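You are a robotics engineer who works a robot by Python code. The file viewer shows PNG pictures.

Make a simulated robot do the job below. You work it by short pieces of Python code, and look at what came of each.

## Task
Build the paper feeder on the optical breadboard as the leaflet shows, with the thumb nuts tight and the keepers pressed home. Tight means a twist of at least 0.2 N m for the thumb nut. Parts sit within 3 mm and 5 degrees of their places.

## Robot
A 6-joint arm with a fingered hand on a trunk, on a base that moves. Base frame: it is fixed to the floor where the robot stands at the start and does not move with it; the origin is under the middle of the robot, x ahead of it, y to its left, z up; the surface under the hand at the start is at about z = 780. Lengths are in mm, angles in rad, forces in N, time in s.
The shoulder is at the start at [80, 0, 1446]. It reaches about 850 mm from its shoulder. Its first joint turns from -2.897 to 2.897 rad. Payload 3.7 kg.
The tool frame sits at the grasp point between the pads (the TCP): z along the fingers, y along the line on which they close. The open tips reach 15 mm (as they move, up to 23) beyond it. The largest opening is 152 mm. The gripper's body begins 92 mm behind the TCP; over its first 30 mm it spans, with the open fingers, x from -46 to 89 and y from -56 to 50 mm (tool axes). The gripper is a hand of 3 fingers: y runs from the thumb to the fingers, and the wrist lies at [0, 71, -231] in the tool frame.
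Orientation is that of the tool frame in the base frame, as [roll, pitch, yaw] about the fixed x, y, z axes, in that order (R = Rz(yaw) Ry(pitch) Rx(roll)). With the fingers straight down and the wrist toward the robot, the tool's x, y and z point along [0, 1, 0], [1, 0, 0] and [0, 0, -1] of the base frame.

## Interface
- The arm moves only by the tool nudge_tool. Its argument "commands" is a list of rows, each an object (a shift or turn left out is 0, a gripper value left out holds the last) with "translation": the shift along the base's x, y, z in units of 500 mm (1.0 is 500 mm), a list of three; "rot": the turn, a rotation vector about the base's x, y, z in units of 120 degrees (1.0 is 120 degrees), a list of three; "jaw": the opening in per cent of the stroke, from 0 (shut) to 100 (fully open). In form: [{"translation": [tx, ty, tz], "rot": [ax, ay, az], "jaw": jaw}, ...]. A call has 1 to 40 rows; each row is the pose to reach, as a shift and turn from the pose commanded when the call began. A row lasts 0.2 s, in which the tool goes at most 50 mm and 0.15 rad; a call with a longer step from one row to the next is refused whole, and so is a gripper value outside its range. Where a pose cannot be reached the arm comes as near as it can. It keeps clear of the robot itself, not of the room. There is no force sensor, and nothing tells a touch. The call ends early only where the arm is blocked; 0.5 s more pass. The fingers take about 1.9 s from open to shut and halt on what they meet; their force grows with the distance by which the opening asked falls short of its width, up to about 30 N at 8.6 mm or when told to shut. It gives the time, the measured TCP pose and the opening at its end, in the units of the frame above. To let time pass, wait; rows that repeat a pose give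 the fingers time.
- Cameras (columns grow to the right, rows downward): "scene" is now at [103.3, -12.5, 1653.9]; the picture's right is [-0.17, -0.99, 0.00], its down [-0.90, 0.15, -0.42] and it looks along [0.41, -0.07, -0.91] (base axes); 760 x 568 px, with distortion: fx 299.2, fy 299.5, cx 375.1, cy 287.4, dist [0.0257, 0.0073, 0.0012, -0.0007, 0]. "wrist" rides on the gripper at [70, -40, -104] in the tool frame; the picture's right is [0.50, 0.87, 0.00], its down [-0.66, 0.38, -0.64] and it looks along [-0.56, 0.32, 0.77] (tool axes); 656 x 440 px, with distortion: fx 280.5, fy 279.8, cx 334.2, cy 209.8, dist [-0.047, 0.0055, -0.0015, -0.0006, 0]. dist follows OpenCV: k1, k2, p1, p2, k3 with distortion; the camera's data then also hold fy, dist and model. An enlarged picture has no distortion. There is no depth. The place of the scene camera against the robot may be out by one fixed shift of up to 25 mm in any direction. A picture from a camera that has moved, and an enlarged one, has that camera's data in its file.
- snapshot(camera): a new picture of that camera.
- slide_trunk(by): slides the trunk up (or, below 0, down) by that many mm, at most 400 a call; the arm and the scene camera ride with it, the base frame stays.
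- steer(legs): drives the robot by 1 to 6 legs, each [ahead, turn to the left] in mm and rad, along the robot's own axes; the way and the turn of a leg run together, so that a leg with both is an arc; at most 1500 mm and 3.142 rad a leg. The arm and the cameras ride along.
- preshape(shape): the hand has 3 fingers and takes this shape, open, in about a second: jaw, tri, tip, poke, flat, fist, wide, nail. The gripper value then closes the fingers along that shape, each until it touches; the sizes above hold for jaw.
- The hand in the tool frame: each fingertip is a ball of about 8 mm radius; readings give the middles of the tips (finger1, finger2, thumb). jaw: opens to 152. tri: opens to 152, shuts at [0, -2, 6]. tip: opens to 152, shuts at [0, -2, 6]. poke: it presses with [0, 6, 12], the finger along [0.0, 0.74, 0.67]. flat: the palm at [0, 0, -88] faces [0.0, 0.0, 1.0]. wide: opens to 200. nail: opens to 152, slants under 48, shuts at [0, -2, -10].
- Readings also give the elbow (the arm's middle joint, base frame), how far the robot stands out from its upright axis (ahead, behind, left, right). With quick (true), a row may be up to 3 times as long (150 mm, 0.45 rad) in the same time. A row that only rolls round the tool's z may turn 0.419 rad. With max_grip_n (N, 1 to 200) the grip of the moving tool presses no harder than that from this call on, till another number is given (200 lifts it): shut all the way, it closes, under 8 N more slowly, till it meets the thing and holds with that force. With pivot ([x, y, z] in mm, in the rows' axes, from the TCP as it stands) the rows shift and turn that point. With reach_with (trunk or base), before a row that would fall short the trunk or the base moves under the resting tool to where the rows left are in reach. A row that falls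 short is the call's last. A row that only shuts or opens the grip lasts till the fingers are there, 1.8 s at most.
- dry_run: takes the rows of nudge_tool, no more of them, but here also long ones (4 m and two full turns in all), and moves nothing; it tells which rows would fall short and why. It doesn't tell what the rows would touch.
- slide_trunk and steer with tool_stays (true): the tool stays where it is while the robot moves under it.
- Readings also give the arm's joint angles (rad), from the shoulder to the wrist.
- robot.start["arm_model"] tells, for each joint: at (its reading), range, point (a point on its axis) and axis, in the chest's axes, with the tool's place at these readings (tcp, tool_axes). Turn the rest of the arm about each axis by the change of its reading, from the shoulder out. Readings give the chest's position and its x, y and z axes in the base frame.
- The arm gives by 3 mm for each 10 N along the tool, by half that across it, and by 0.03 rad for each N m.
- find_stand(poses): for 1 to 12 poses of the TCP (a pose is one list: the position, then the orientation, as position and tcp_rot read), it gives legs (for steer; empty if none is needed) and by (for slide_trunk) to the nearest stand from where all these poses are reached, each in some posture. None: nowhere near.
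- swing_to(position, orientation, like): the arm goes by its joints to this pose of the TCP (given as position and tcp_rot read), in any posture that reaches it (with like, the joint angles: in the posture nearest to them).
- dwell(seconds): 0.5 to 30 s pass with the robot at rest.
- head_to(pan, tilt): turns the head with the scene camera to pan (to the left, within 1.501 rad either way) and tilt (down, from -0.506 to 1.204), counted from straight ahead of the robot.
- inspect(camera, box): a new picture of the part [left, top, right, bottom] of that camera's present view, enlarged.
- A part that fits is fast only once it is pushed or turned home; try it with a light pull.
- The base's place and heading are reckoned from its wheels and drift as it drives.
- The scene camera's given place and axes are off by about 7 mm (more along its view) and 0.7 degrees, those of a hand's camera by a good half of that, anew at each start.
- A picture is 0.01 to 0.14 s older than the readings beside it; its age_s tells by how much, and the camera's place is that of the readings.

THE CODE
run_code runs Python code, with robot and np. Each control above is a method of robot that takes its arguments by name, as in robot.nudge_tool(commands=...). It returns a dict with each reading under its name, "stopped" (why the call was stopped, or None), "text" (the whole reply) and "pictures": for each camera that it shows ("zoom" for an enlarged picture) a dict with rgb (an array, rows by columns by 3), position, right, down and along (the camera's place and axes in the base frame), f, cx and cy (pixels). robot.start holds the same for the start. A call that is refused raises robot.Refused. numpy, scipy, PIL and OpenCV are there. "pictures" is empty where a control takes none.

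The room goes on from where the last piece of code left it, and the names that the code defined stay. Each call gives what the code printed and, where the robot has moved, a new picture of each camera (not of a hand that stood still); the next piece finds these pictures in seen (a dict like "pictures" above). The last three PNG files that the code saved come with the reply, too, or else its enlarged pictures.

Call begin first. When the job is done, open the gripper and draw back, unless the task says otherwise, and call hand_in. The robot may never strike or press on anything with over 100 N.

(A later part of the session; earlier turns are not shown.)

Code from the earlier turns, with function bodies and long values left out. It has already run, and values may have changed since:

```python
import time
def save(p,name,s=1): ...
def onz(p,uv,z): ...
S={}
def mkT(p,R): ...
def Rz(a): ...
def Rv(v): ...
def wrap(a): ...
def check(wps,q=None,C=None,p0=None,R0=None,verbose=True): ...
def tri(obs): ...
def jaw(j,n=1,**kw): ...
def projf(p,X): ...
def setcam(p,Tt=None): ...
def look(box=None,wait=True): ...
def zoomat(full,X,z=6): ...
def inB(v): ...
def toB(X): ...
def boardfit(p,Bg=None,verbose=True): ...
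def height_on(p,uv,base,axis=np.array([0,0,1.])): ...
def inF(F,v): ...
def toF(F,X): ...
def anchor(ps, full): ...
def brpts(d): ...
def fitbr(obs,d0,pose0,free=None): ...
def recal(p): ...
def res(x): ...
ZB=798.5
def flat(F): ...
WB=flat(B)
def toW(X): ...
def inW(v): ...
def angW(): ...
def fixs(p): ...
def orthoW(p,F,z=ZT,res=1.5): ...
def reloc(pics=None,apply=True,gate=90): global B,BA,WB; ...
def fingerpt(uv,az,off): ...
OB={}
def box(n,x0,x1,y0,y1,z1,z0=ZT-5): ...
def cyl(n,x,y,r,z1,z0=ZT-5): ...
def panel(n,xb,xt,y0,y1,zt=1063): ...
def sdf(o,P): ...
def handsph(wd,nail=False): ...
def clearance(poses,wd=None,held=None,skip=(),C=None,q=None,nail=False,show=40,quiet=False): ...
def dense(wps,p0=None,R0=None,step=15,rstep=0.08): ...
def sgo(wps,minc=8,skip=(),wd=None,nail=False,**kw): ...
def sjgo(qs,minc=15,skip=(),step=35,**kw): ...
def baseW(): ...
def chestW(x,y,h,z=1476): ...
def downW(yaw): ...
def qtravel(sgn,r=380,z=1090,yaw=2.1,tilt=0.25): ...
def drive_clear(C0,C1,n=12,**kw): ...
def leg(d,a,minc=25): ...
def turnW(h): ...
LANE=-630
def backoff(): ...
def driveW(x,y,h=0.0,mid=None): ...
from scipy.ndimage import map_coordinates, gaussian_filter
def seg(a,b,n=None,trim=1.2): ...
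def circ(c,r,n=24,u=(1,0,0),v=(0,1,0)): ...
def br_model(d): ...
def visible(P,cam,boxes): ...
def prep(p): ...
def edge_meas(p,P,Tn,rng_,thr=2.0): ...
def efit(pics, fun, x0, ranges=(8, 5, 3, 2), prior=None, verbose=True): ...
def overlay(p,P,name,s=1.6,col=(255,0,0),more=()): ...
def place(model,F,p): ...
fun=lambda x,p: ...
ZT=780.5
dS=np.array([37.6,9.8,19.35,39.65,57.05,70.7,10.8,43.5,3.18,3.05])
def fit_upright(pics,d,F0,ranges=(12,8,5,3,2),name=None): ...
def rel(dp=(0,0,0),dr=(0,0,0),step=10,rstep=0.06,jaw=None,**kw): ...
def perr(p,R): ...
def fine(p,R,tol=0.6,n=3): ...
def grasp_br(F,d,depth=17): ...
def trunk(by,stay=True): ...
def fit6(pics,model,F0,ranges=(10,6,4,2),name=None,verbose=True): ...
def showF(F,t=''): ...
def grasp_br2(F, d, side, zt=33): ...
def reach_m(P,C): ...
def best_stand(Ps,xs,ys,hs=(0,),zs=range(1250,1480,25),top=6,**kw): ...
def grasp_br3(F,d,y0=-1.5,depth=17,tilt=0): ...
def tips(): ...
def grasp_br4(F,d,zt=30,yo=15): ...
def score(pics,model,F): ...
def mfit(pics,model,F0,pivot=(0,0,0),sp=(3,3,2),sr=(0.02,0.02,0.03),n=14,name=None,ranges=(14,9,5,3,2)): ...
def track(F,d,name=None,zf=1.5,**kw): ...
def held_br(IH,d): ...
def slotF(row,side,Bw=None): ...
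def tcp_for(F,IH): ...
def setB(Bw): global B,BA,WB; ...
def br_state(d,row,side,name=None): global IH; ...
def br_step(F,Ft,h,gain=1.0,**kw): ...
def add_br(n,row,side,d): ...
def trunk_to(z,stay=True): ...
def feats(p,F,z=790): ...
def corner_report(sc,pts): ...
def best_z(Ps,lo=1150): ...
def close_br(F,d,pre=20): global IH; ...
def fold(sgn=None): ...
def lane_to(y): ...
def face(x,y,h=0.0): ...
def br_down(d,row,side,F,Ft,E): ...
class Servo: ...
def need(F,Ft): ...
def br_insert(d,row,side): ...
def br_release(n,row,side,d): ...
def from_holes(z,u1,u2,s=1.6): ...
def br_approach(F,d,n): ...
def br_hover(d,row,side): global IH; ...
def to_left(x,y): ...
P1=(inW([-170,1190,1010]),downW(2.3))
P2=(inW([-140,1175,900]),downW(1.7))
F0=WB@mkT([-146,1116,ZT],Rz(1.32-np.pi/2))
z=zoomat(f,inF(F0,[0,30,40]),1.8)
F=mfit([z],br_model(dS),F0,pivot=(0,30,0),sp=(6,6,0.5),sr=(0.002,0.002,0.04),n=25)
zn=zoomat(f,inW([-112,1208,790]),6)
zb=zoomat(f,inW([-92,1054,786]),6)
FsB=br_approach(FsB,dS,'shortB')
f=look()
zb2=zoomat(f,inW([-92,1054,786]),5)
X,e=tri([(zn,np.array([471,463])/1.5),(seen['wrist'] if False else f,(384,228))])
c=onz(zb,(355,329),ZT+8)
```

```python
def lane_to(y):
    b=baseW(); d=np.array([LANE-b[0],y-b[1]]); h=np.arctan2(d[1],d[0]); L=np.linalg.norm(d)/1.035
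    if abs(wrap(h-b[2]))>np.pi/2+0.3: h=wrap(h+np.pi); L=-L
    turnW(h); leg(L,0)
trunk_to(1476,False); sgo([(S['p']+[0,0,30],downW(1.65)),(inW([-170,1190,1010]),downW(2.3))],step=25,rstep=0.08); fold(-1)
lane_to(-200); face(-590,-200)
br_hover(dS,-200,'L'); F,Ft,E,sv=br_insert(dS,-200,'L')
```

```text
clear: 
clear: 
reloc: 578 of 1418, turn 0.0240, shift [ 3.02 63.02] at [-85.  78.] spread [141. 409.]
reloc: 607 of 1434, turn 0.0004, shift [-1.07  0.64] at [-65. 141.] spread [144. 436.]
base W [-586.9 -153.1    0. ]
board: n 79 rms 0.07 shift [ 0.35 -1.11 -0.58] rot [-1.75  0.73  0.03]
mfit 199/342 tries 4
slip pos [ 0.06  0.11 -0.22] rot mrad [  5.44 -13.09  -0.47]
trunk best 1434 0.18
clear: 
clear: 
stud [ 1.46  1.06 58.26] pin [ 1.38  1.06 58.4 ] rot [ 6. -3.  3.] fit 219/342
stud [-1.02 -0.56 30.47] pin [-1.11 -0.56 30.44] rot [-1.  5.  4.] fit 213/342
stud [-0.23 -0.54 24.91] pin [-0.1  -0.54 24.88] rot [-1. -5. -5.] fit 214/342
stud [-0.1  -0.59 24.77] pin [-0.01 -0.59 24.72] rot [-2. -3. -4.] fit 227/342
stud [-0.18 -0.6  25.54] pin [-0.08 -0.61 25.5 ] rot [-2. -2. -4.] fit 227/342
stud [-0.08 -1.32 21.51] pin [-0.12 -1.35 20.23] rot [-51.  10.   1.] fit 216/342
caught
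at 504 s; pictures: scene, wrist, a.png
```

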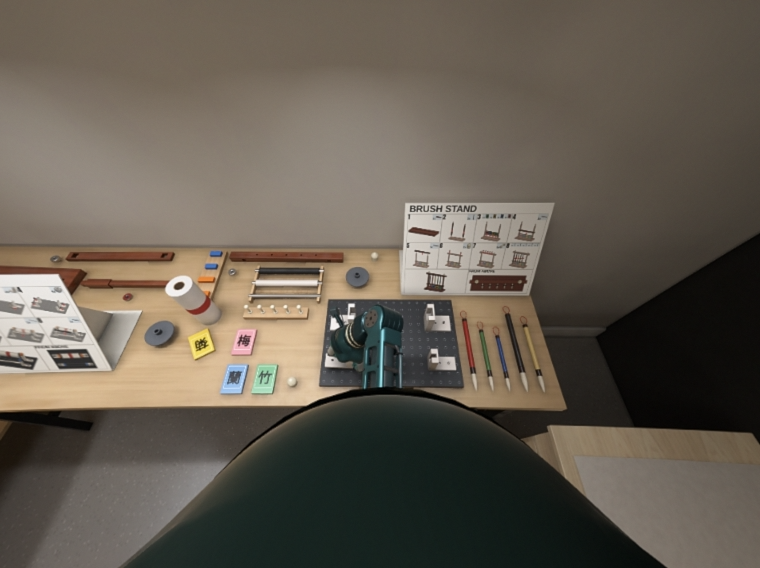

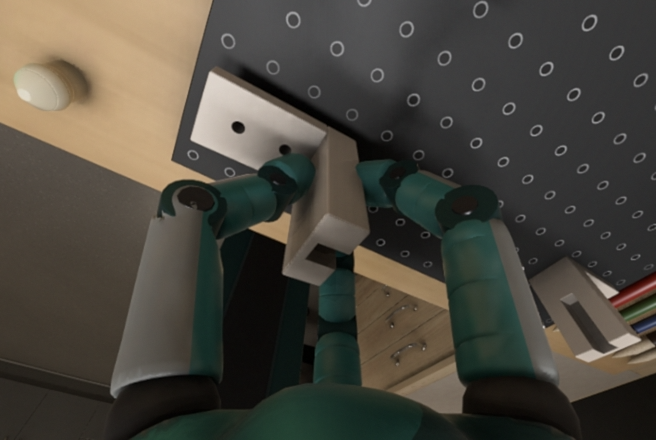

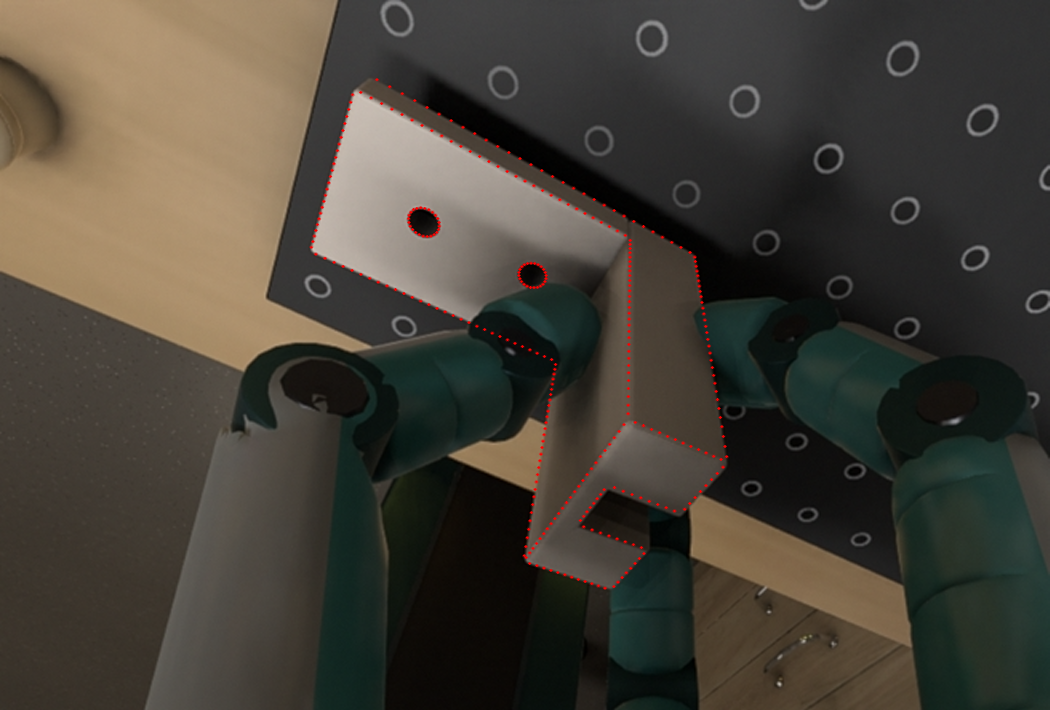

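```python
def lane_to(y):
    b=baseW(); d=np.array([LANE-b[0],y-b[1]]); h=np.arctan2(d[1],d[0]); L=np.linalg.norm(d)
    if abs(wrap(h-b[2]))>np.pi/2+0.3: h=wrap(h+np.pi); L=-L
    turnW(h); leg(L,0)
rel([0,0,8],step=3); F,Ft,E=br_state(dS,-200,'L'); br_step(F,Ft,25.5)
F,Ft,E,sv=br_insert(dS,-200,'L')
```

```text
stud [ 0.35 -1.69 25.92] pin [ 0.25 -1.69 25.68] rot [-10.   7.   4.] fit 225/342
stud [-0.    0.74 25.36] pin [ 0.13  0.74 25.36] rot [ 0. -2. -5.] fit 209/342
stud [-0.5  -0.32 25.03] pin [-0.59 -0.32 25.03] rot [-0. -1.  4.] fit 225/342
stud [ 0.55 -0.3  25.8 ] pin [ 0.48 -0.3  25.82] rot [ 1. -3.  3.] fit 209/342
stud [ 0.5  -0.32 25.76] pin [ 0.41 -0.32 25.77] rot [ 0. -1.  3.] fit 223/342
stud [ 0.48  0.26 17.92] pin [ 0.42  0.26 17.95] rot [ 1. -0.  2.] fit 222/342
stud [-0.23  0.76 12.58] pin [-0.14  0.76 12.43] rot [-6. -3. -3.] fit 205/342
stud [-0.37  0.52  5.53] pin [-0.42  0.52  5.49] rot [-2. -4.  2.] fit 203/342
stud [-0.13  0.48  1.17] pin [0.   0.47 1.04] rot [-5. -3. -5.] fit 181/342
stud [-0.1   0.52  0.94] pin [-0.05  0.52  0.99] rot [ 2. -3. -2.] fit 194/342
at 518 s; pictures: scene, wrist, a.png
```

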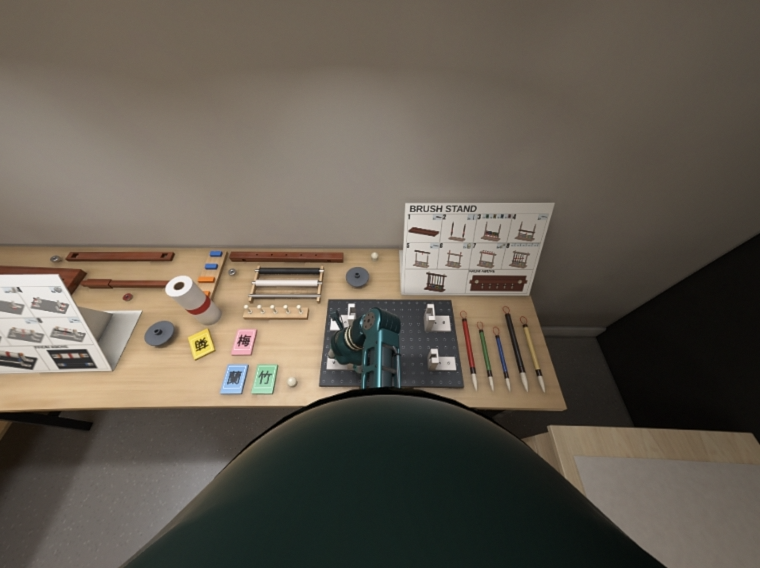

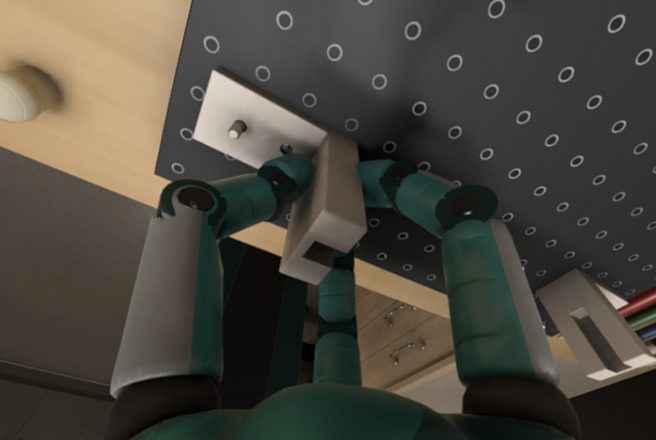

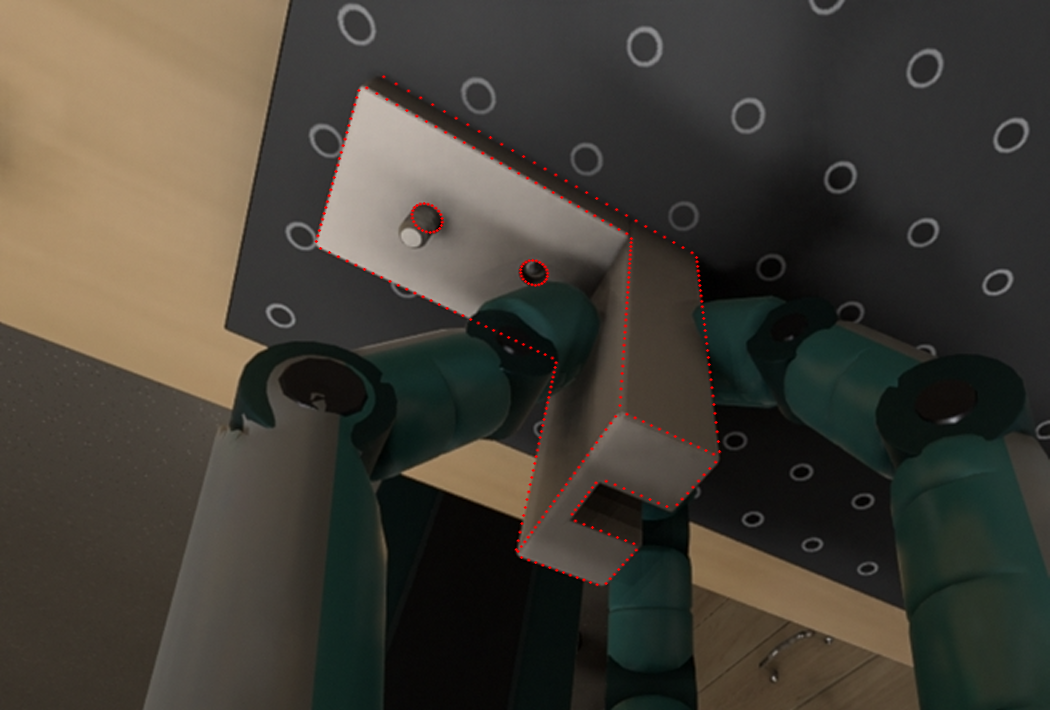

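```python
br_release('SL',-200,'L',dS); print(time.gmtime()[3:6])
sgo([(S['p']+[0,0,50],S['R'])]); trunk_to(1476,False)
for yaw in (-2.6,-2.1,-1.57):
    Ps=[(inW([125,352,z]),downW(yaw)) for z in (797,880)]; print(yaw); o=best_stand(Ps,[-450,-400,-350],[-50,50,150],top=2,wd=45)
```

```text
board: n 62 rms 0.06 shift [-0.99 -0.03 -0.73] rot [-0.82 -0.59  0.9 ]
efit n 328 inl 305 med 0.20
 pos [-0.16 -0.04  0.66] rot mrad [ 1.03 -2.25 -8.17]
(3, 4, 37)
clear: SL 36(th0@0)
-2.6
[   0.18 -350.    -50.      0.   1350.  ] [-0.83  0.69  0.7  -0.28 -0.73 -2.71]
clear: bar1 -0(th1@0), table 1(f10@0), krack 9(th1@0), nut3 9(f20@0), rrack 15(f12@0), wall 21(cam@0)
[   0.16 -350.    -50.      0.   1325.  ] [-0.83  0.66  0.86 -0.24 -0.86 -2.76]
clear: bar1 -0(th1@0), table 1(f10@0), krack 9(th1@0), nut3 9(f20@0), rrack 15(f12@0), wall 21(cam@0)
-2.1
[   0.58 -450.    150.      0.   1325.  ] [-0.3   0.59  0.99  0.52 -1.09  2.27]
clear: krack -5(th1@0), table 1(f10@0), nut3 9(f20@0), wall 10(cam@0), bar1 14(f11@0), rrack 22(f12@0)
[   0.57 -400.    150.      0.   1375.  ] [-0.33  0.43  1.08  0.52 -1.01  2.26]
clear: krack -5(th1@0), table 1(f10@0), nut3 9(f20@0), wall 10(cam@0), bar1 14(f11@0), rrack 22(f12@0)
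-1.57
[   0.55 -350.     50.      0.   1375.  ] [-0.53  0.53  0.9   0.66 -1.13  1.9 ]
clear: krack -11(th1@0), bar1 -1(f11@0), table 1(f10@0), nut3 10(f10@0), wall 22(cam@0)
[   0.55 -350.    -50.      0.   1275.  ] [-0.7   0.72  0.93  0.55 -1.21  2.19]
clear: krack -11(th1@0), bar1 -1(f11@0), table 1(f10@0), nut3 10(f10@0), wall 22(cam@0)
at 523 s; pictures: scene, wrist, a.png
```

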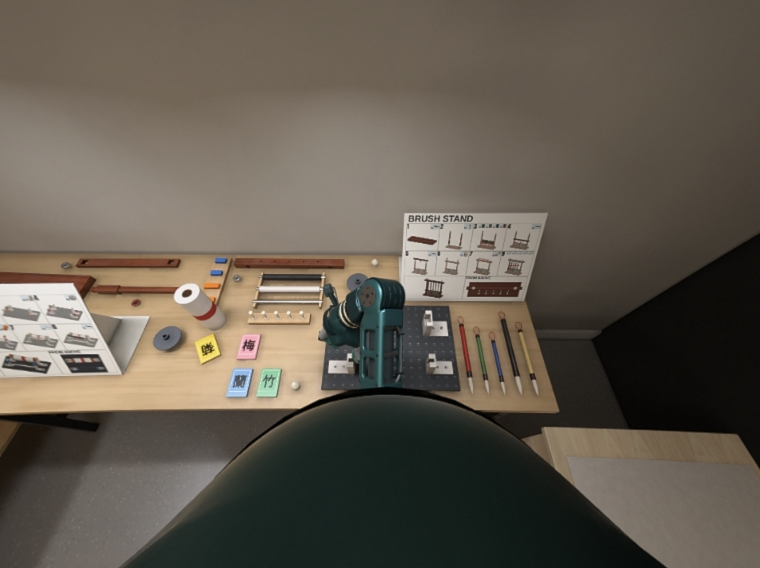

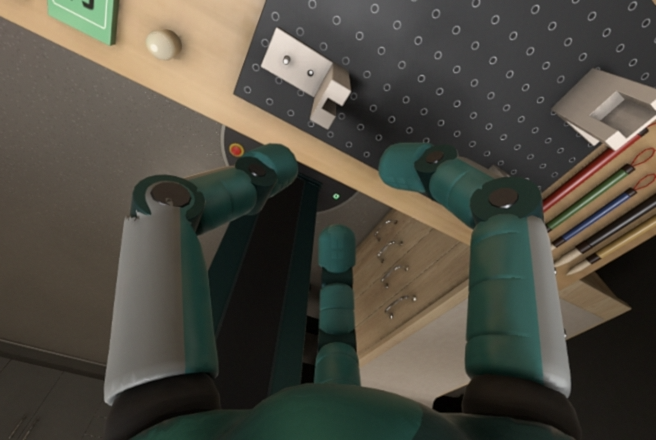

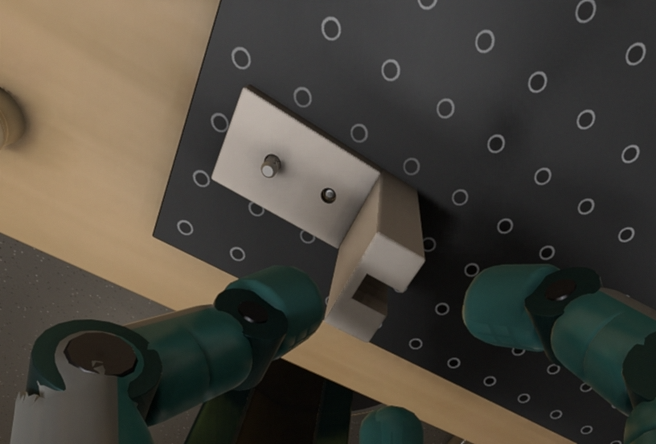

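```python
backoff(); fold(-1); lane_to(150); face(-400,150); jaw(40)
P1=(inW([90,300,1010]),downW(-2.2)); P2=(inW([110,345,870]),downW(-2.3)); zc=best_z([P2,(inW([125,352,797]),downW(-2.3))]); sgo([P1]); trunk_to(zc); sgo([P2]); f1=look(); zn1=zoomat(f1,inW([125,352,790]),6); save(zn1,'a.png',1.5)
P3=(inW([125,275,870]),downW(-2.3)); sgo([P3]); f2=look(); zn2=zoomat(f2,inW([125,352,790]),6); save(zn2,'b.png',1.5)
```

```text
clear: 
reloc: 554 of 1973, turn 0.0003, shift [ 4.05 -8.14] at [-45. 191.] spread [150. 446.]
reloc: 474 of 2064, turn 0.0018, shift [-7.96  0.54] at [  2. 178.] spread [150. 593.]
base W [-410.43  151.09    0.02]
trunk best 1416 0.44
clear: 
clear: wall 27(cam@9)
clear: wall 12(cam@4), rrack 26(f10@4)
at 548 s; pictures: scene, wrist, a.png, b.png
```

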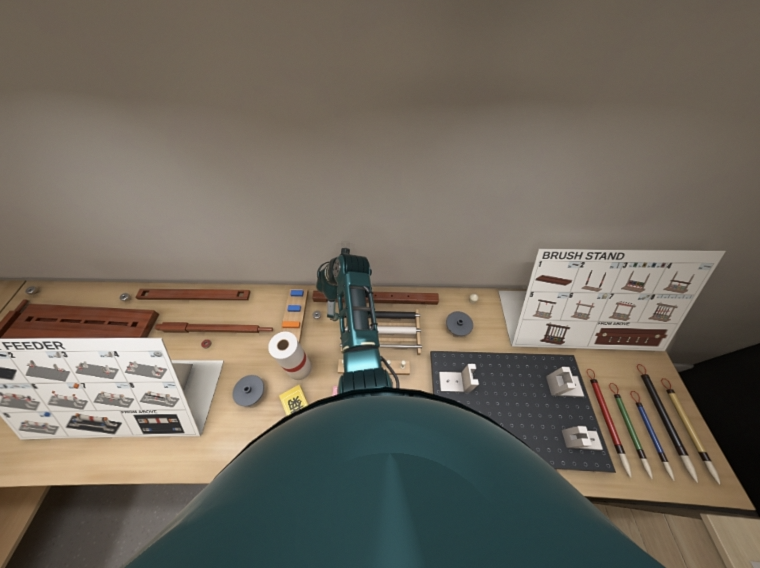

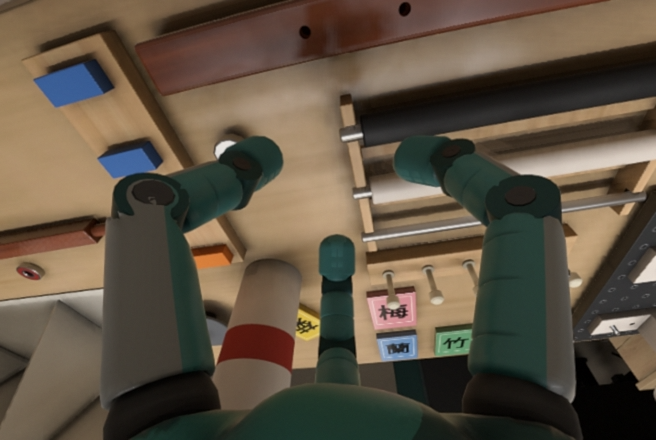

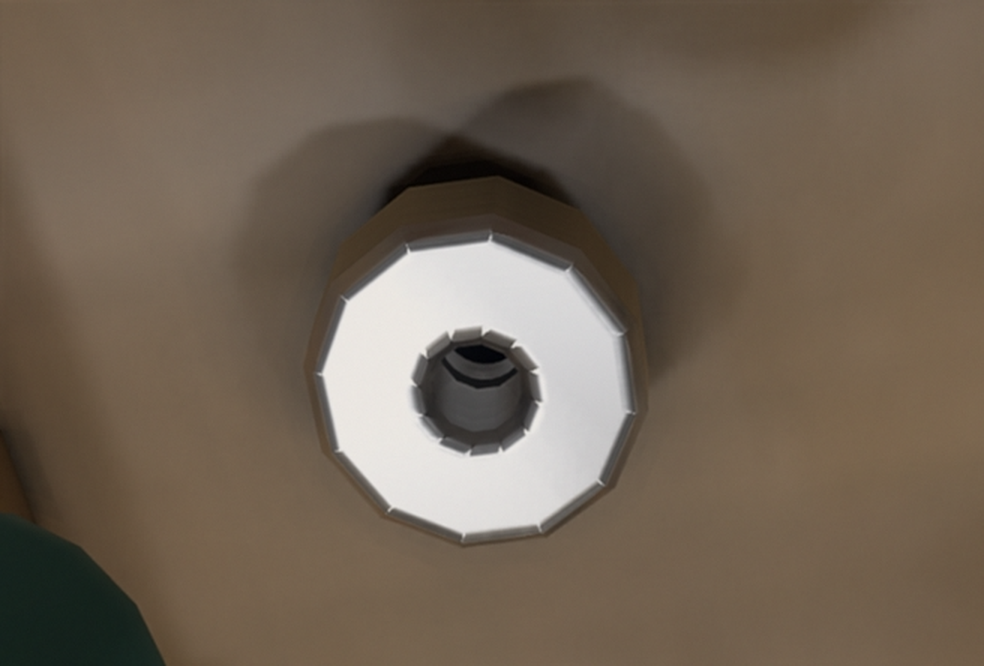

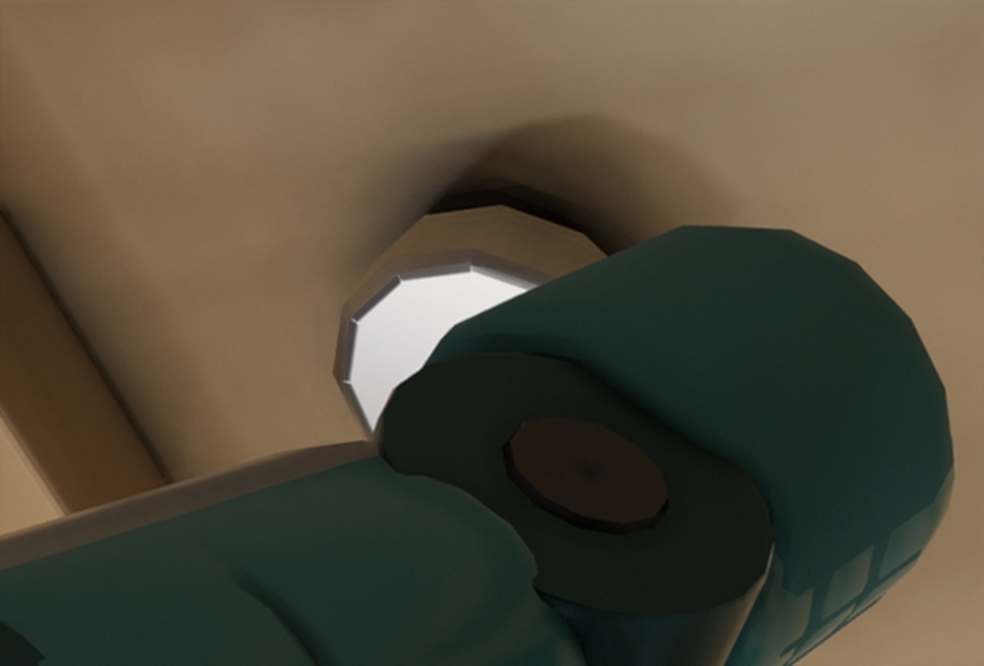

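```python
P3=(inW([95,405,872]),downW(-2.3)); sgo([P3]); f3=look(); zn3=zoomat(f3,inW([125,352,790]),6)
def poly(r,z,n=12,k=4,trim=0.7):
    V=[(r*np.cos(2*np.pi*i/n),r*np.sin(2*np.pi*i/n),z) for i in range(n+1)]; E=[seg(V[i],V[i+1],k,trim) for i in range(n)]
    return np.vstack([e[0] for e in E]),np.vstack([e[1] for e in E])
vs=np.array([(490,239),(569,269),(621,335),(628,411),(600,482),(540,526),(463,535),(391,509),(340,450),(323,375),(347,300),(410,252)])
def top_from(z,vs,h,s=1.5):
    P=np.array([onz(z,(np.array(v)-(s-1)/2)/s,h) for v in vs]); c=P.mean(0); d=P-c; return c,np.linalg.norm(d,axis=1).mean(),np.angle(np.exp(12j*np.arctan2(d[:,1],d[:,0])).mean())/12
for h in (790,793,796):
    c,r,a=top_from(zn1,vs,h); print(h,toW(c),r,projf(zn2,c+[0,0,0])*1.5,projf(zn3,c)*1.5)
save(zn3,'a.png',1.5)
c,r,a=top_from(zn1,vs,794)
print('vertex tri',tri([(zn1,np.array([490,239])/1.5),(zn2,np.array([471,271])/1.5)]),tri([(zn1,np.array([323,375])/1.5),(zn2,np.array([350,382])/1.5)]))
```

```text
clear: wall 17(cam@0), rrack 26(f10@0), roll 32(f22@7)
790 [120.98 354.31 790.  ] 11.86690351179107 [[492.69 381.72]] [[452.78 403.7 ]]
793 [122.16 353.88 793.  ] 11.676157482661623 [[481.01 385.9 ]] [[467.66 396.94]]
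796 [123.35 353.45 796.  ] 11.485411453532171 [[468.97 390.21]] [[483.09 389.92]]
vertex tri (array([ 625.98, -170.64,  792.84]), [0.6, 0.6]) (array([ 622.29, -154.3 ,  792.12]), [0.5, 0.5])
at 550 s; pictures: scene, wrist, a.png
```

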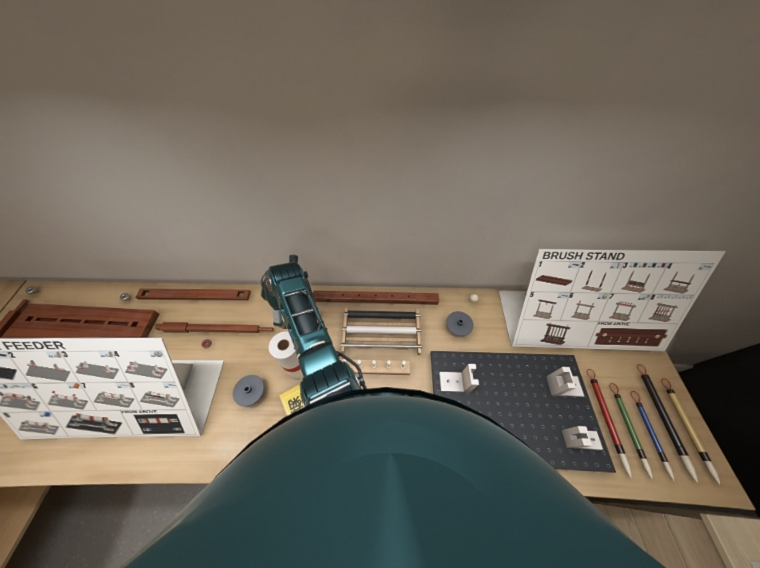

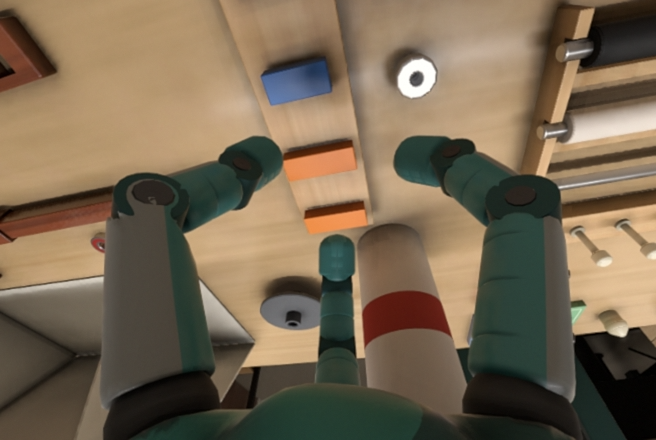

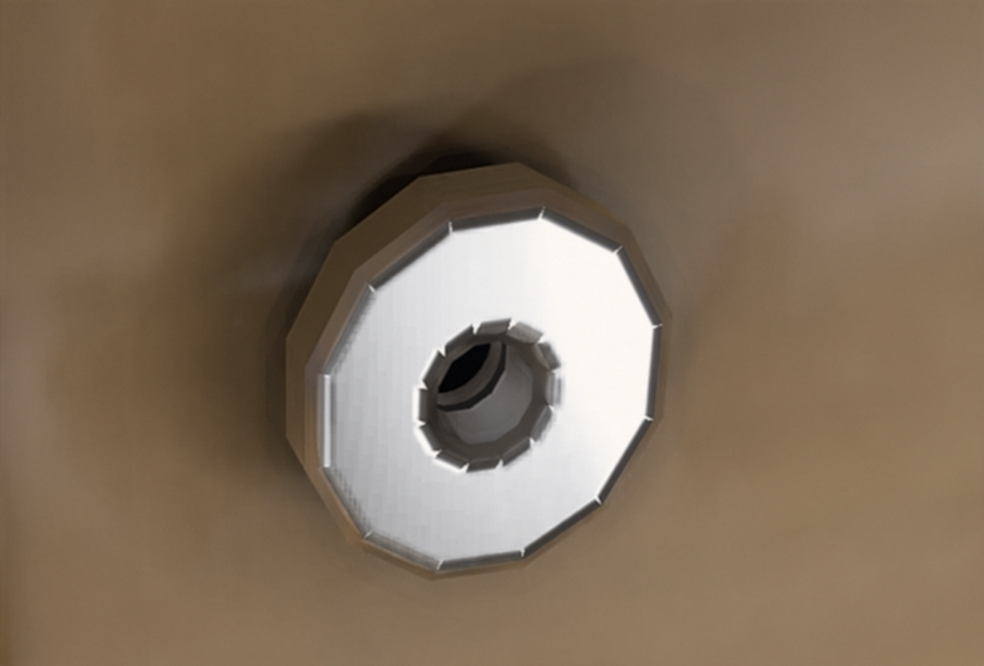

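```python
NH=14.0
def nut_pts(F,p,d=(11.65,4.7,12.85,8.8)):
    c=toF(F,p['position']); Ps=[];Ts=[];V=[]
    for r,z,k,mode in [(d[0],0,4,'all'),(d[1],0,2,'all'),(d[2],-1.2,3,'far'),(d[2],-d[3],3,'near')]:
        P,Tn=poly(r,z,k=k,trim=0.7 if r>6 else 0.6); n=np.c_[Tn[:,1],-Tn[:,0],0*Tn[:,0]]; s_=((c-P)*n).sum(1)/np.linalg.norm(c-P,axis=1)
        Ps.append(P);Ts.append(Tn);V.append(np.ones(len(P),bool) if mode=='all' else (s_>0.1 if mode=='near' else np.abs(s_)<0.2))
    return np.vstack(Ps)@F[:3,:3].T+F[:3,3],np.vstack(Ts)@F[:3,:3].T,np.concatenate(V)
def gscore(pics,fun,x):
    s=0;n=0
    for p in pics:
        P,Tn,v=fun(x,p); m,nn,ok=edge_meas(p,P,Tn,2); d=np.abs(((projf(p,P)-m)*nn).sum(1)); s+=np.exp(-d[ok&v]**2/1.5).sum(); n+=v.sum()
    return s,n
def chamfer_search(p,fun,xs):
    # coarse search: mean oriented gradient under the model's points
    prep(p)
    if 'gx' not in p:
        L=gaussian_filter(p['lab'],(1.5,1.5,0))*[1,2,2]; p['gx']=np.gradient(L,axis=1); p['gy']=np.gradient(L,axis=0); m=1-p['teal'][...,None]; p['gx']*=m; p['gy']*=m
    out=[];H,W=p['teal'].shape
    for x in xs:
        P,Tn,v=fun(x,p); P=P[v];Tn=Tn[v]; u=projf(p,P); t=projf(p,P+Tn*0.2)-u; t/=np.linalg.norm(t,axis=1)[:,None]+1e-9
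        i=np.clip(np.round(u).astype(int),0,[W-1,H-1]); g=np.linalg.norm(p['gx'][i[:,1],i[:,0]]*(-t[:,1:2])+p['gy'][i[:,1],i[:,0]]*t[:,0:1],axis=1)
        out.append(np.sqrt(np.minimum(g,6)).mean())
    return np.array(out)
def nutfit(p,c0,span=6,zfree=False,name=None,R0=np.eye(3),tiltfree=False):
    c0=np.array(c0,float)
    def un(x): return mkT(c0+R0@[x[0],x[1],x[3]],R0@Rv([x[4],x[5],0])@Rz(x[2]))
    fun=lambda x,p: nut_pts(un(x),p)
    g=np.arange(-span,span+0.1,0.6); xs=[(a,b,0.13,0,0,0) for a in g for b in g]; sc=chamfer_search(p,fun,xs); top=[xs[i] for i in np.argsort(-sc)[:8]]
    xs=[(t[0]+da,t[1]+db,an,0,0,0) for t in top for da in (-0.3,0,0.3) for db in (-0.3,0,0.3) for an in np.arange(0,np.pi/6,0.065)]; sc=chamfer_search(p,fun,xs); x0=np.array(xs[sc.argmax()])
    pr=lambda x: np.array([x[3]*(0.5 if zfree else 30),x[4]*(5 if tiltfree else 3000),x[5]*(5 if tiltfree else 3000)])
    x,sd=efit([p],fun,x0,(4,3,2),prior=pr,verbose=False); s,n=gscore([p],fun,x)
    if name: P,_,v=fun(x,p); overlay(p,P[v],name,1.5)
    F=un(x); print('nut W',toW(F[:3,3]),'ang %.3f'%(x[2]%(np.pi/6)),'tilt',x[4:].round(3),'fit %.0f/%d'%(s,n)); return F
for p in (zn1,zn2,zn3): Fn=nutfit(p,inW([123,353.5,ZT+NH]),name='a.png')
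for p in (zn1,zn3): nutfit(p,inW([123,353.5,ZT+NH]),zfree=True)
jaw(29); cyl('nut3',*toW(Fn[:3,3])[:2],13,795)
for yaw in (-2.2,-2.3,-2.4,-2.5): clearance([(Fn[:3,3]+[0,0,16.5-NH],downW(yaw))],wd=44,show=15)
```

```text
nut W [123.18 353.69 794.5 ] ang 0.462 tilt [-0.  0.] fit 47/96
nut W [122.08 352.68 794.5 ] ang 0.444 tilt [0. 0.] fit 17/93
nut W [122.63 353.   794.5 ] ang 0.463 tilt [-0.  0.] fit 62/99
nut W [123.44 353.51 795.39] ang 0.466 tilt [0. 0.] fit 48/96
nut W [122.69 353.04 794.69] ang 0.465 tilt [-0.  0.] fit 63/99
clear: krack -4(th1@0), table 1(f10@0), nut3 9(f20@0), wall 13(cam@0)
clear: krack -1(th1@0), table 1(f10@0), nut3 9(f20@0), bar1 13(th1@0), wall 14(cam@0)
clear: table 1(f10@0), krack 2(th1@0), bar1 9(th1@0), nut3 9(th0@0)
clear: table 1(f10@0), krack 5(th1@0), bar1 5(th1@0), nut3 9(f20@0)
at 551 s; pictures: scene, wrist, a.png
```

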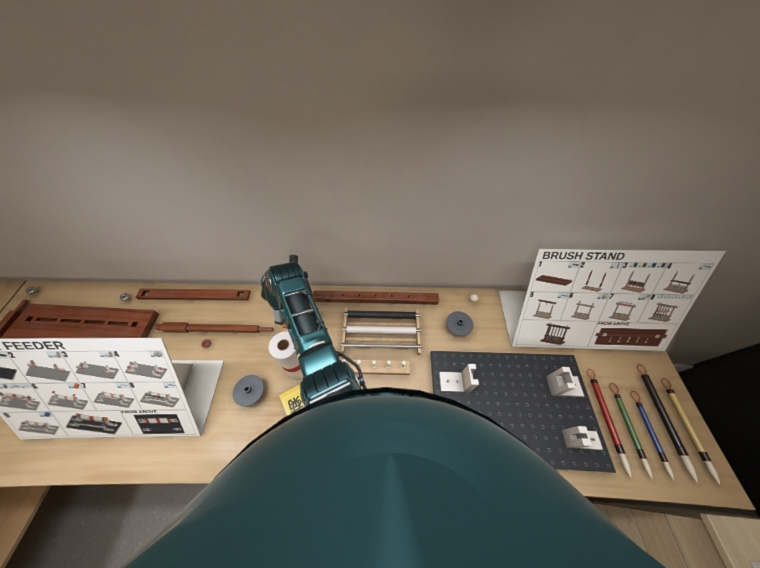

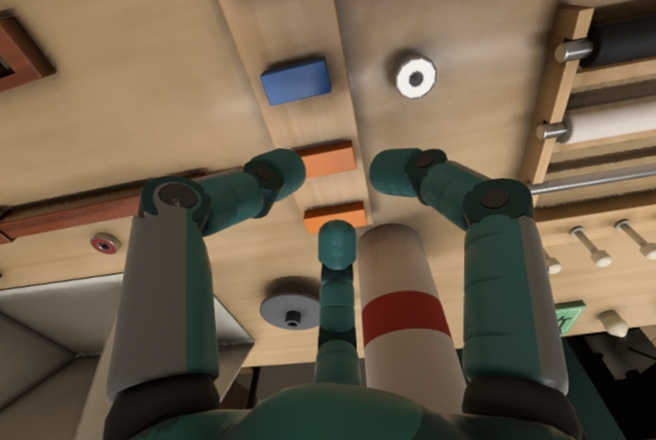

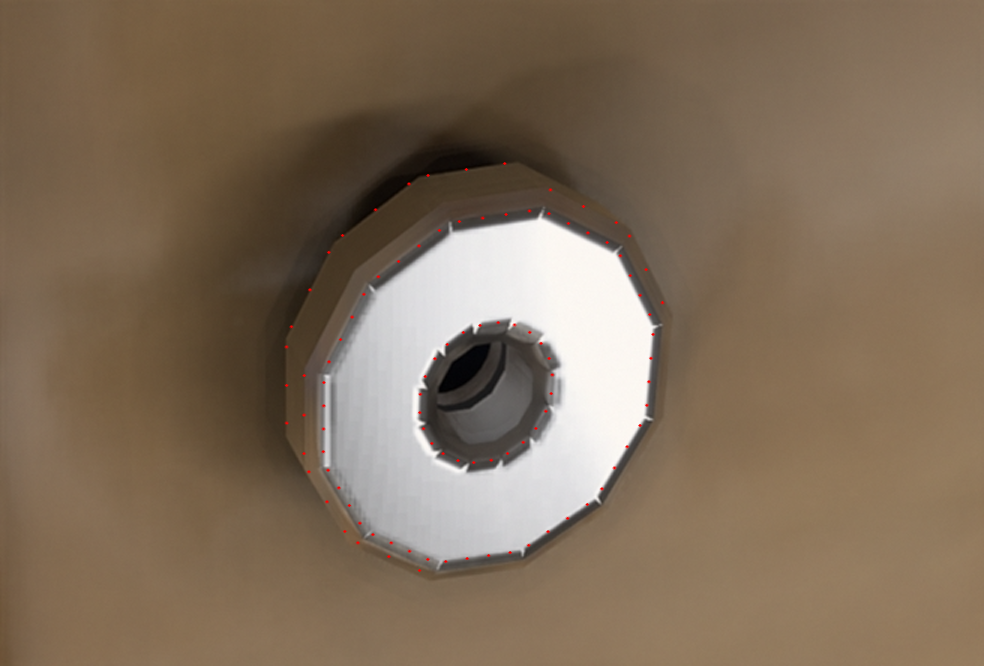

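```python
def nut_look(c,span=5,name='a.png',**kw):
    f=look(); z=zoomat(f,c,5); return nutfit(z,c,span,name=name,**kw)
def nut_pick(c,R,skip=(),minc=1,tz=16.5,span=5,off=(0,0,0)):
    # c: centre of the nut's top
    G=lambda c: c+[0,0,tz-NH-6]+R@[0,0,-6]+np.array([0,0,0.])+off
    G=lambda c: c+[0,0,tz-6-NH]-6*R[:,2]+off
    jaw(26,max_grip_n=10); sgo([(G(c)+[0,0,45],R),(G(c)+[0,0,22],R)],skip=skip,minc=minc); Fn=nut_look(c,span); c=Fn[:3,3].copy()
    sv=Servo(); sv.see(*perr(G(c),R)); sv.move([0,0,14]); Fn=nut_look(c,2); c=Fn[:3,3].copy(); sv.see(*perr(G(c),R)); sv.move(step=5)
    Fn=nut_look(c,2); print('left',*perr(G(Fn[:3,3]),R)); return Fn
R=downW(-2.45); check([(Fn[:3,3]+[0,0,2.5],R)]); Fn=nut_pick(Fn[:3,3],R,skip=['nut3'])
```

```text
wp [ 617. -165.  797.] q [-0.34  0.46  0.86  0.33 -0.68  2.62] marg 0.30 elbow [ 309. -222. 1126.] wrist [ 553. -195. 1028.]
margin 0.30 jump 0.07
clear: krack 13(th0@6), bar1 16(th0@6), wall 18(cam@4), table 23(f10@6), rrack 27(f11@6)
nut W [123.03 352.89 794.51] ang 0.463 tilt [-0.  0.] fit 48/90
nut W [122.43 352.49 794.51] ang 0.459 tilt [ 0. -0.] fit 51/90
nut W [123.   353.36 794.51] ang 0.446 tilt [-0. -0.] fit 45/90
left [ 0.58 -1.44 -0.3 ] [-0. -0. -0.]
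at 556 s; pictures: scene, wrist, a.png
```

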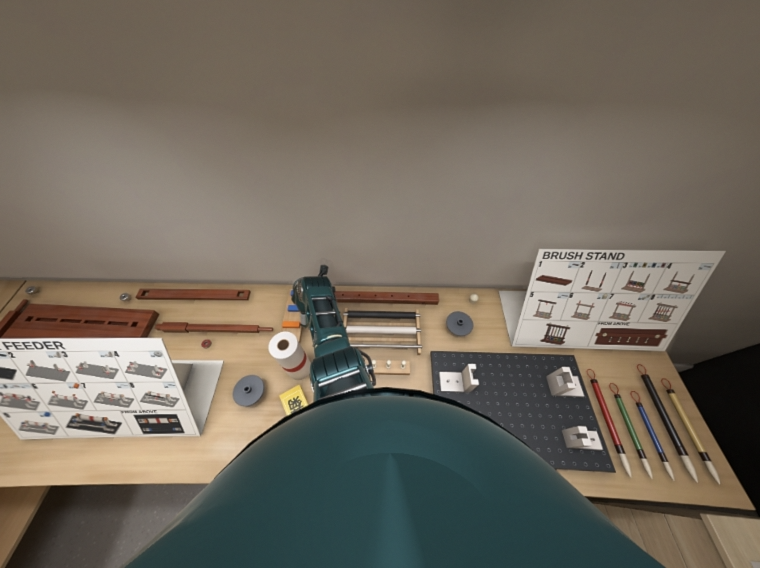

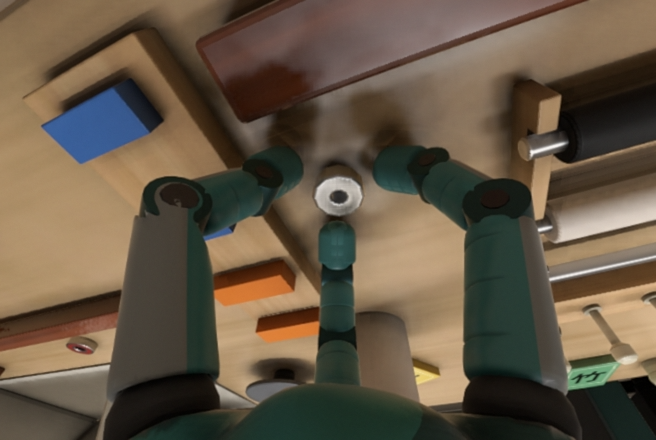

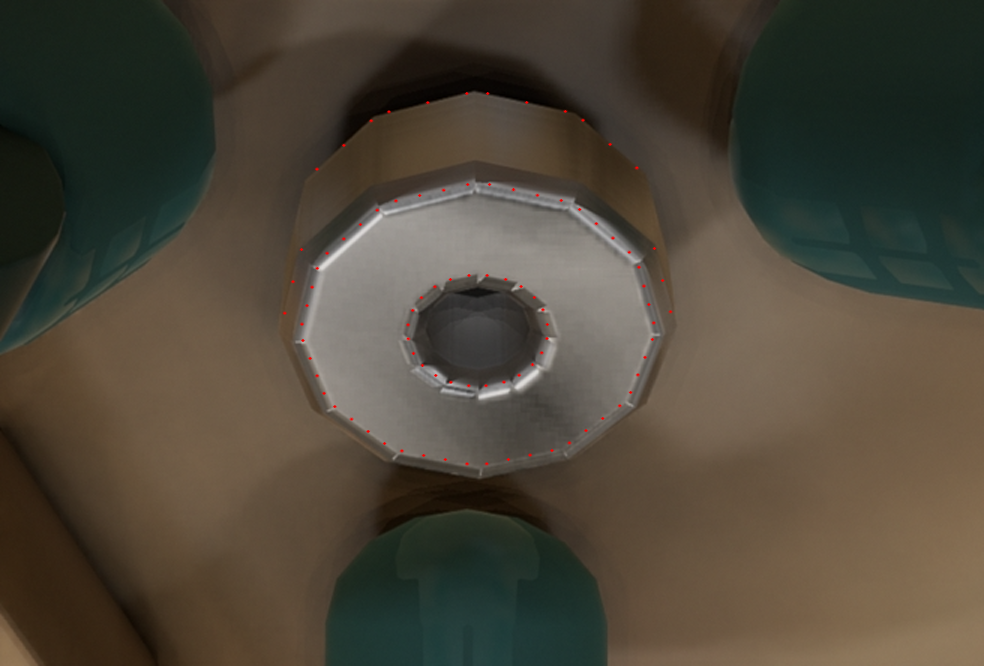

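```python
def nut_inhand(name='a.png',span=2.5):
    f=look(); c=inF(S['Tt'],S.get('nih',[0,0,2.5])); z=zoomat(f,c,5); R0=S['Tt'][:3,:3]@np.diag([1,-1,-1.])
    F=nutfit(z,c,span,zfree=True,tiltfree=True,name=name,R0=R0); IHn=np.linalg.inv(S['Tt'])@F; print('in hand',IHn[:3,3],'axis',(IHn[:3,2]).round(3)); return IHn
jaw(0,max_grip_n=10); tips(); rel([0,0,8],step=4); rel([0,0,25]); tips(); IHn=nut_inhand()
```

```text
20.3 [[18.7, 11.4, 5.9], [-14.7, 9.0, 5.5], [0.4, -17.6, 6.1]]
19.2 [[17.9, 10.7, 5.5], [-14.6, 8.5, 5.0], [0.2, -17.0, 7.9]]
nut W [118.77 353.52 827.38] ang 0.040 tilt [-0.06  0.01] fit 42/90
in hand [1.   2.71 3.24] axis [ 0.01 -0.06 -1.  ]
at 561 s; pictures: scene, wrist, a.png
```

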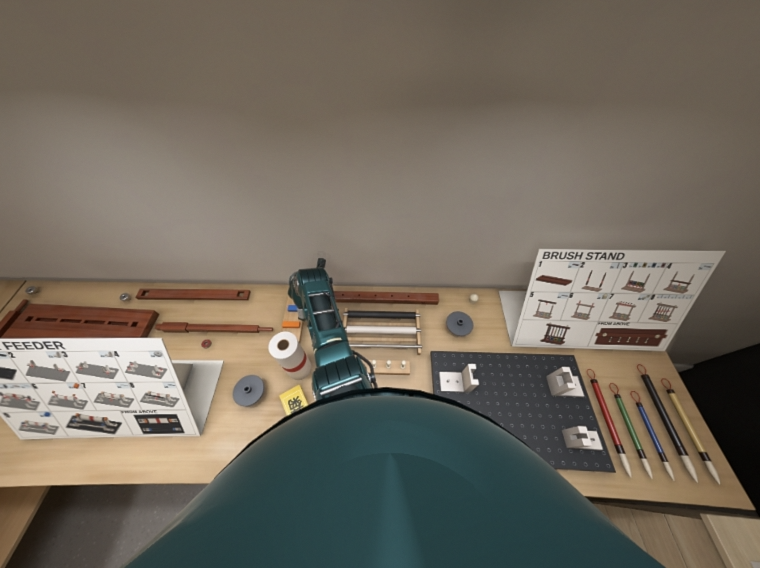

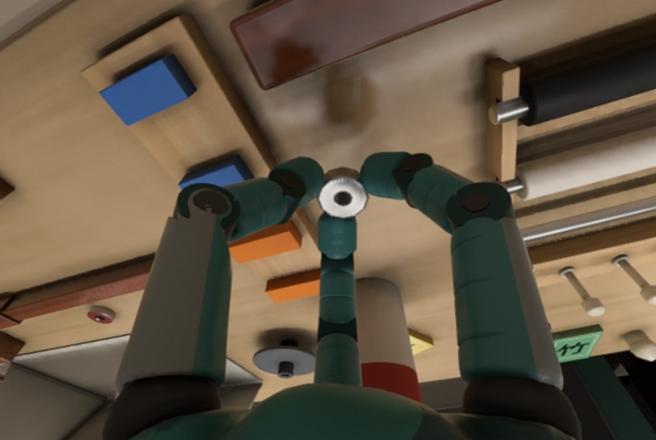

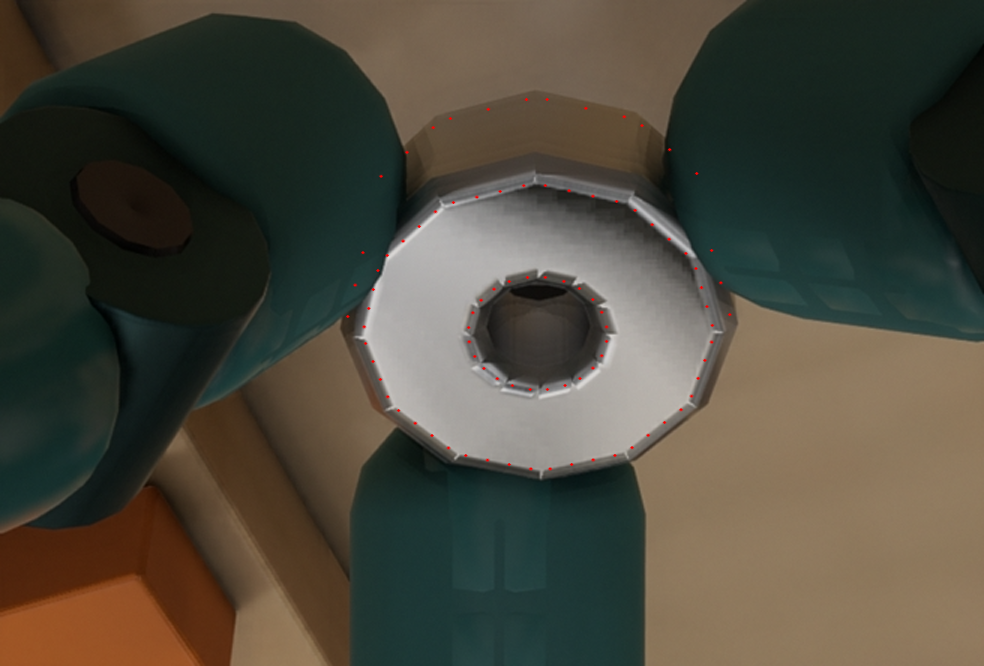

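```python
OB.pop('nut3'); S['nih']=IHn[:3,3].copy(); S['held']=np.array([[0,0,9,14]])
sgo([(S['p']+[0,0,60],S['R']),(inW([70,300,1020]),downW(-2.2))]); trunk_to(1476,False); backoff(); fold(-1); lane_to(-220); face(-570,-220)
def studW(row,side): return np.array([row,-350. if side=='R' else -25.,ZB+22])
for row,side,yaw in [(-200,'L',-np.pi/2),(-75,'L',-np.pi/2),(-200,'R',-2.618),(-75,'R',-2.618)]:
    s_=studW(row,side); Ps=[(inW(s_+[0,0,dz]),downW(yaw+dy)) for dz in (4,25,90) for dy in (-0.35,0.35)]; best_z(Ps)
    for dy in (-0.35,-0.3,-0.25,-0.2): clearance([(inW(s_+[0,0,4.5]),downW(yaw+dy))],wd=34,show=5)
```

```text
clear: wall 19(cam@0), krack 31(th0@0), bar1 38(th0@0)
clear: 
reloc: 443 of 1125, turn 0.0151, shift [13.31 19.1 ] at [-75. 189.] spread [154. 386.]
reloc: 561 of 1266, turn 0.0009, shift [-1.86  0.37] at [-56. 171.] spread [148. 393.]
base W [-570.27 -230.95   -0.05]
trunk best 1452 0.17
clear: SL 0(f11@0), SLf 3(f10@0)
clear: SL 2(f11@0), SLf 3(f10@0)
clear: SLf 3(f10@0), SL 4(f11@0)
clear: SLf 3(f10@0)
trunk best 1422 0.31
clear: TL -6(f12@0), TLf 3(f10@0)
clear: TL -3(f12@0), TLf 3(f10@0)
clear: TL -1(f12@0), TLf 3(f10@0)
clear: TL 1(f12@0), TLf 3(f10@0)
trunk best 1356 0.03
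clear: SR 0(f21@0), SRf 3(f20@0)
clear: SR 2(f21@0), SRf 3(f20@0)
clear: SRf 3(f20@0), SR 4(f21@0)
clear: SRf 3(f20@0)
trunk best 1434 0.36
clear: TR -6(f22@0), TRf 3(f20@0)
clear: TR -3(f22@0), TRf 3(f20@0)
clear: TR -1(f22@0), TRf 3(f20@0)
clear: TR 1(f22@0), TRf 3(f20@0)
at 584 s; pictures: scene, wrist
```

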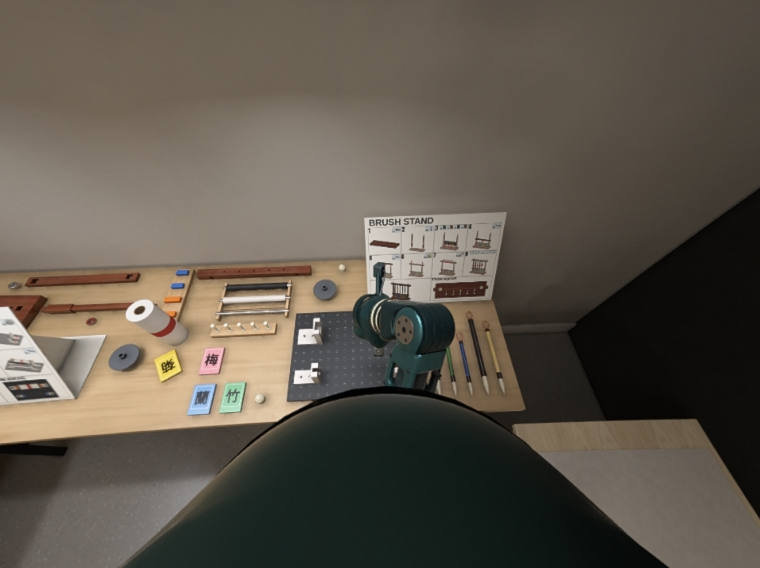

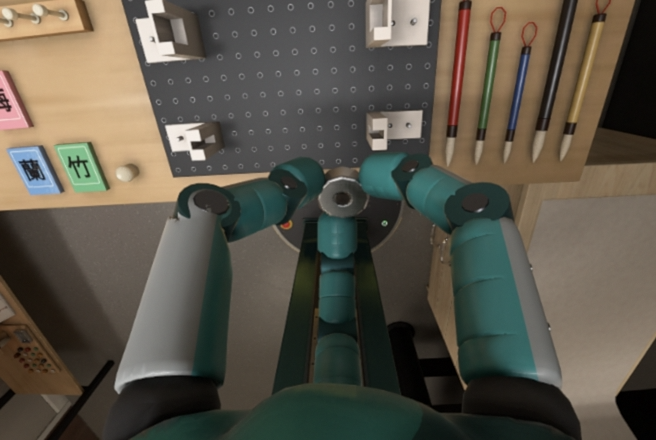

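```python
def nut_state(row,side,name='a.png',**kw):
    f=look(); Bw=boardfit(f,verbose=False); c=inF(S['Tt'],S['nih']); z=zoomat(f,c,5); R0=S['Tt'][:3,:3]@np.diag([1,-1,-1.])
    F=nutfit(z,c,kw.pop('span',1.8),zfree=kw.pop('zfree',False),tiltfree=kw.pop('tiltfree',False),name=name,R0=R0)
    s_=inF(Bw,studW(row,side)-[0,0,ZB+22]); e=Bw[:3,:3].T@(F[:3,3]-s_); ih=toF(S['Tt'],F[:3,3])
    print('   nut top rel. stud foot',e,'in hand',ih,'tcp',Bw[:3,:3].T@(S['Tt'][:3,3]-s_)); return F,s_,e,ih
row,side,yaw0=-200,'L',-np.pi/2
f=look(); setB(boardfit(f)); s_=studW(row,side); R=downW(yaw0+0.25)
sgo([(inW(s_+[0,0,130]),downW(yaw0))]); trunk_to(1452); sgo([(inW(s_+[0,0,30]),downW(yaw0))],minc=2,step=15)
IHn=nut_inhand(); S['nih']=IHn[:3,3].copy(); F,s3,e,ih=nut_state(row,side)
```

```text
board: n 94 rms 0.07 shift [-0.14 -1.16 -1.19] rot [-0.35  2.63 -0.8 ]
clear: 
clear: SLs 7(held@6), SL 14(f21@6), SLf 19(held@6), board 29(held@6)
nut W [-198.18  -27.56  850.26] ang 0.516 tilt [0.06 0.04] fit 41/96
in hand [2.53 1.91 1.16] axis [ 0.04  0.06 -1.  ]
nut W [-198.21  -27.56  850.26] ang 0.524 tilt [0. 0.] fit 29/90
   nut top rel. stud foot [ 2.77 -2.41 52.1 ] in hand [2.53 1.91 1.16] tcp [ 0.25 -0.49 53.27]
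at 590 s; pictures: scene, wrist, a.png
```

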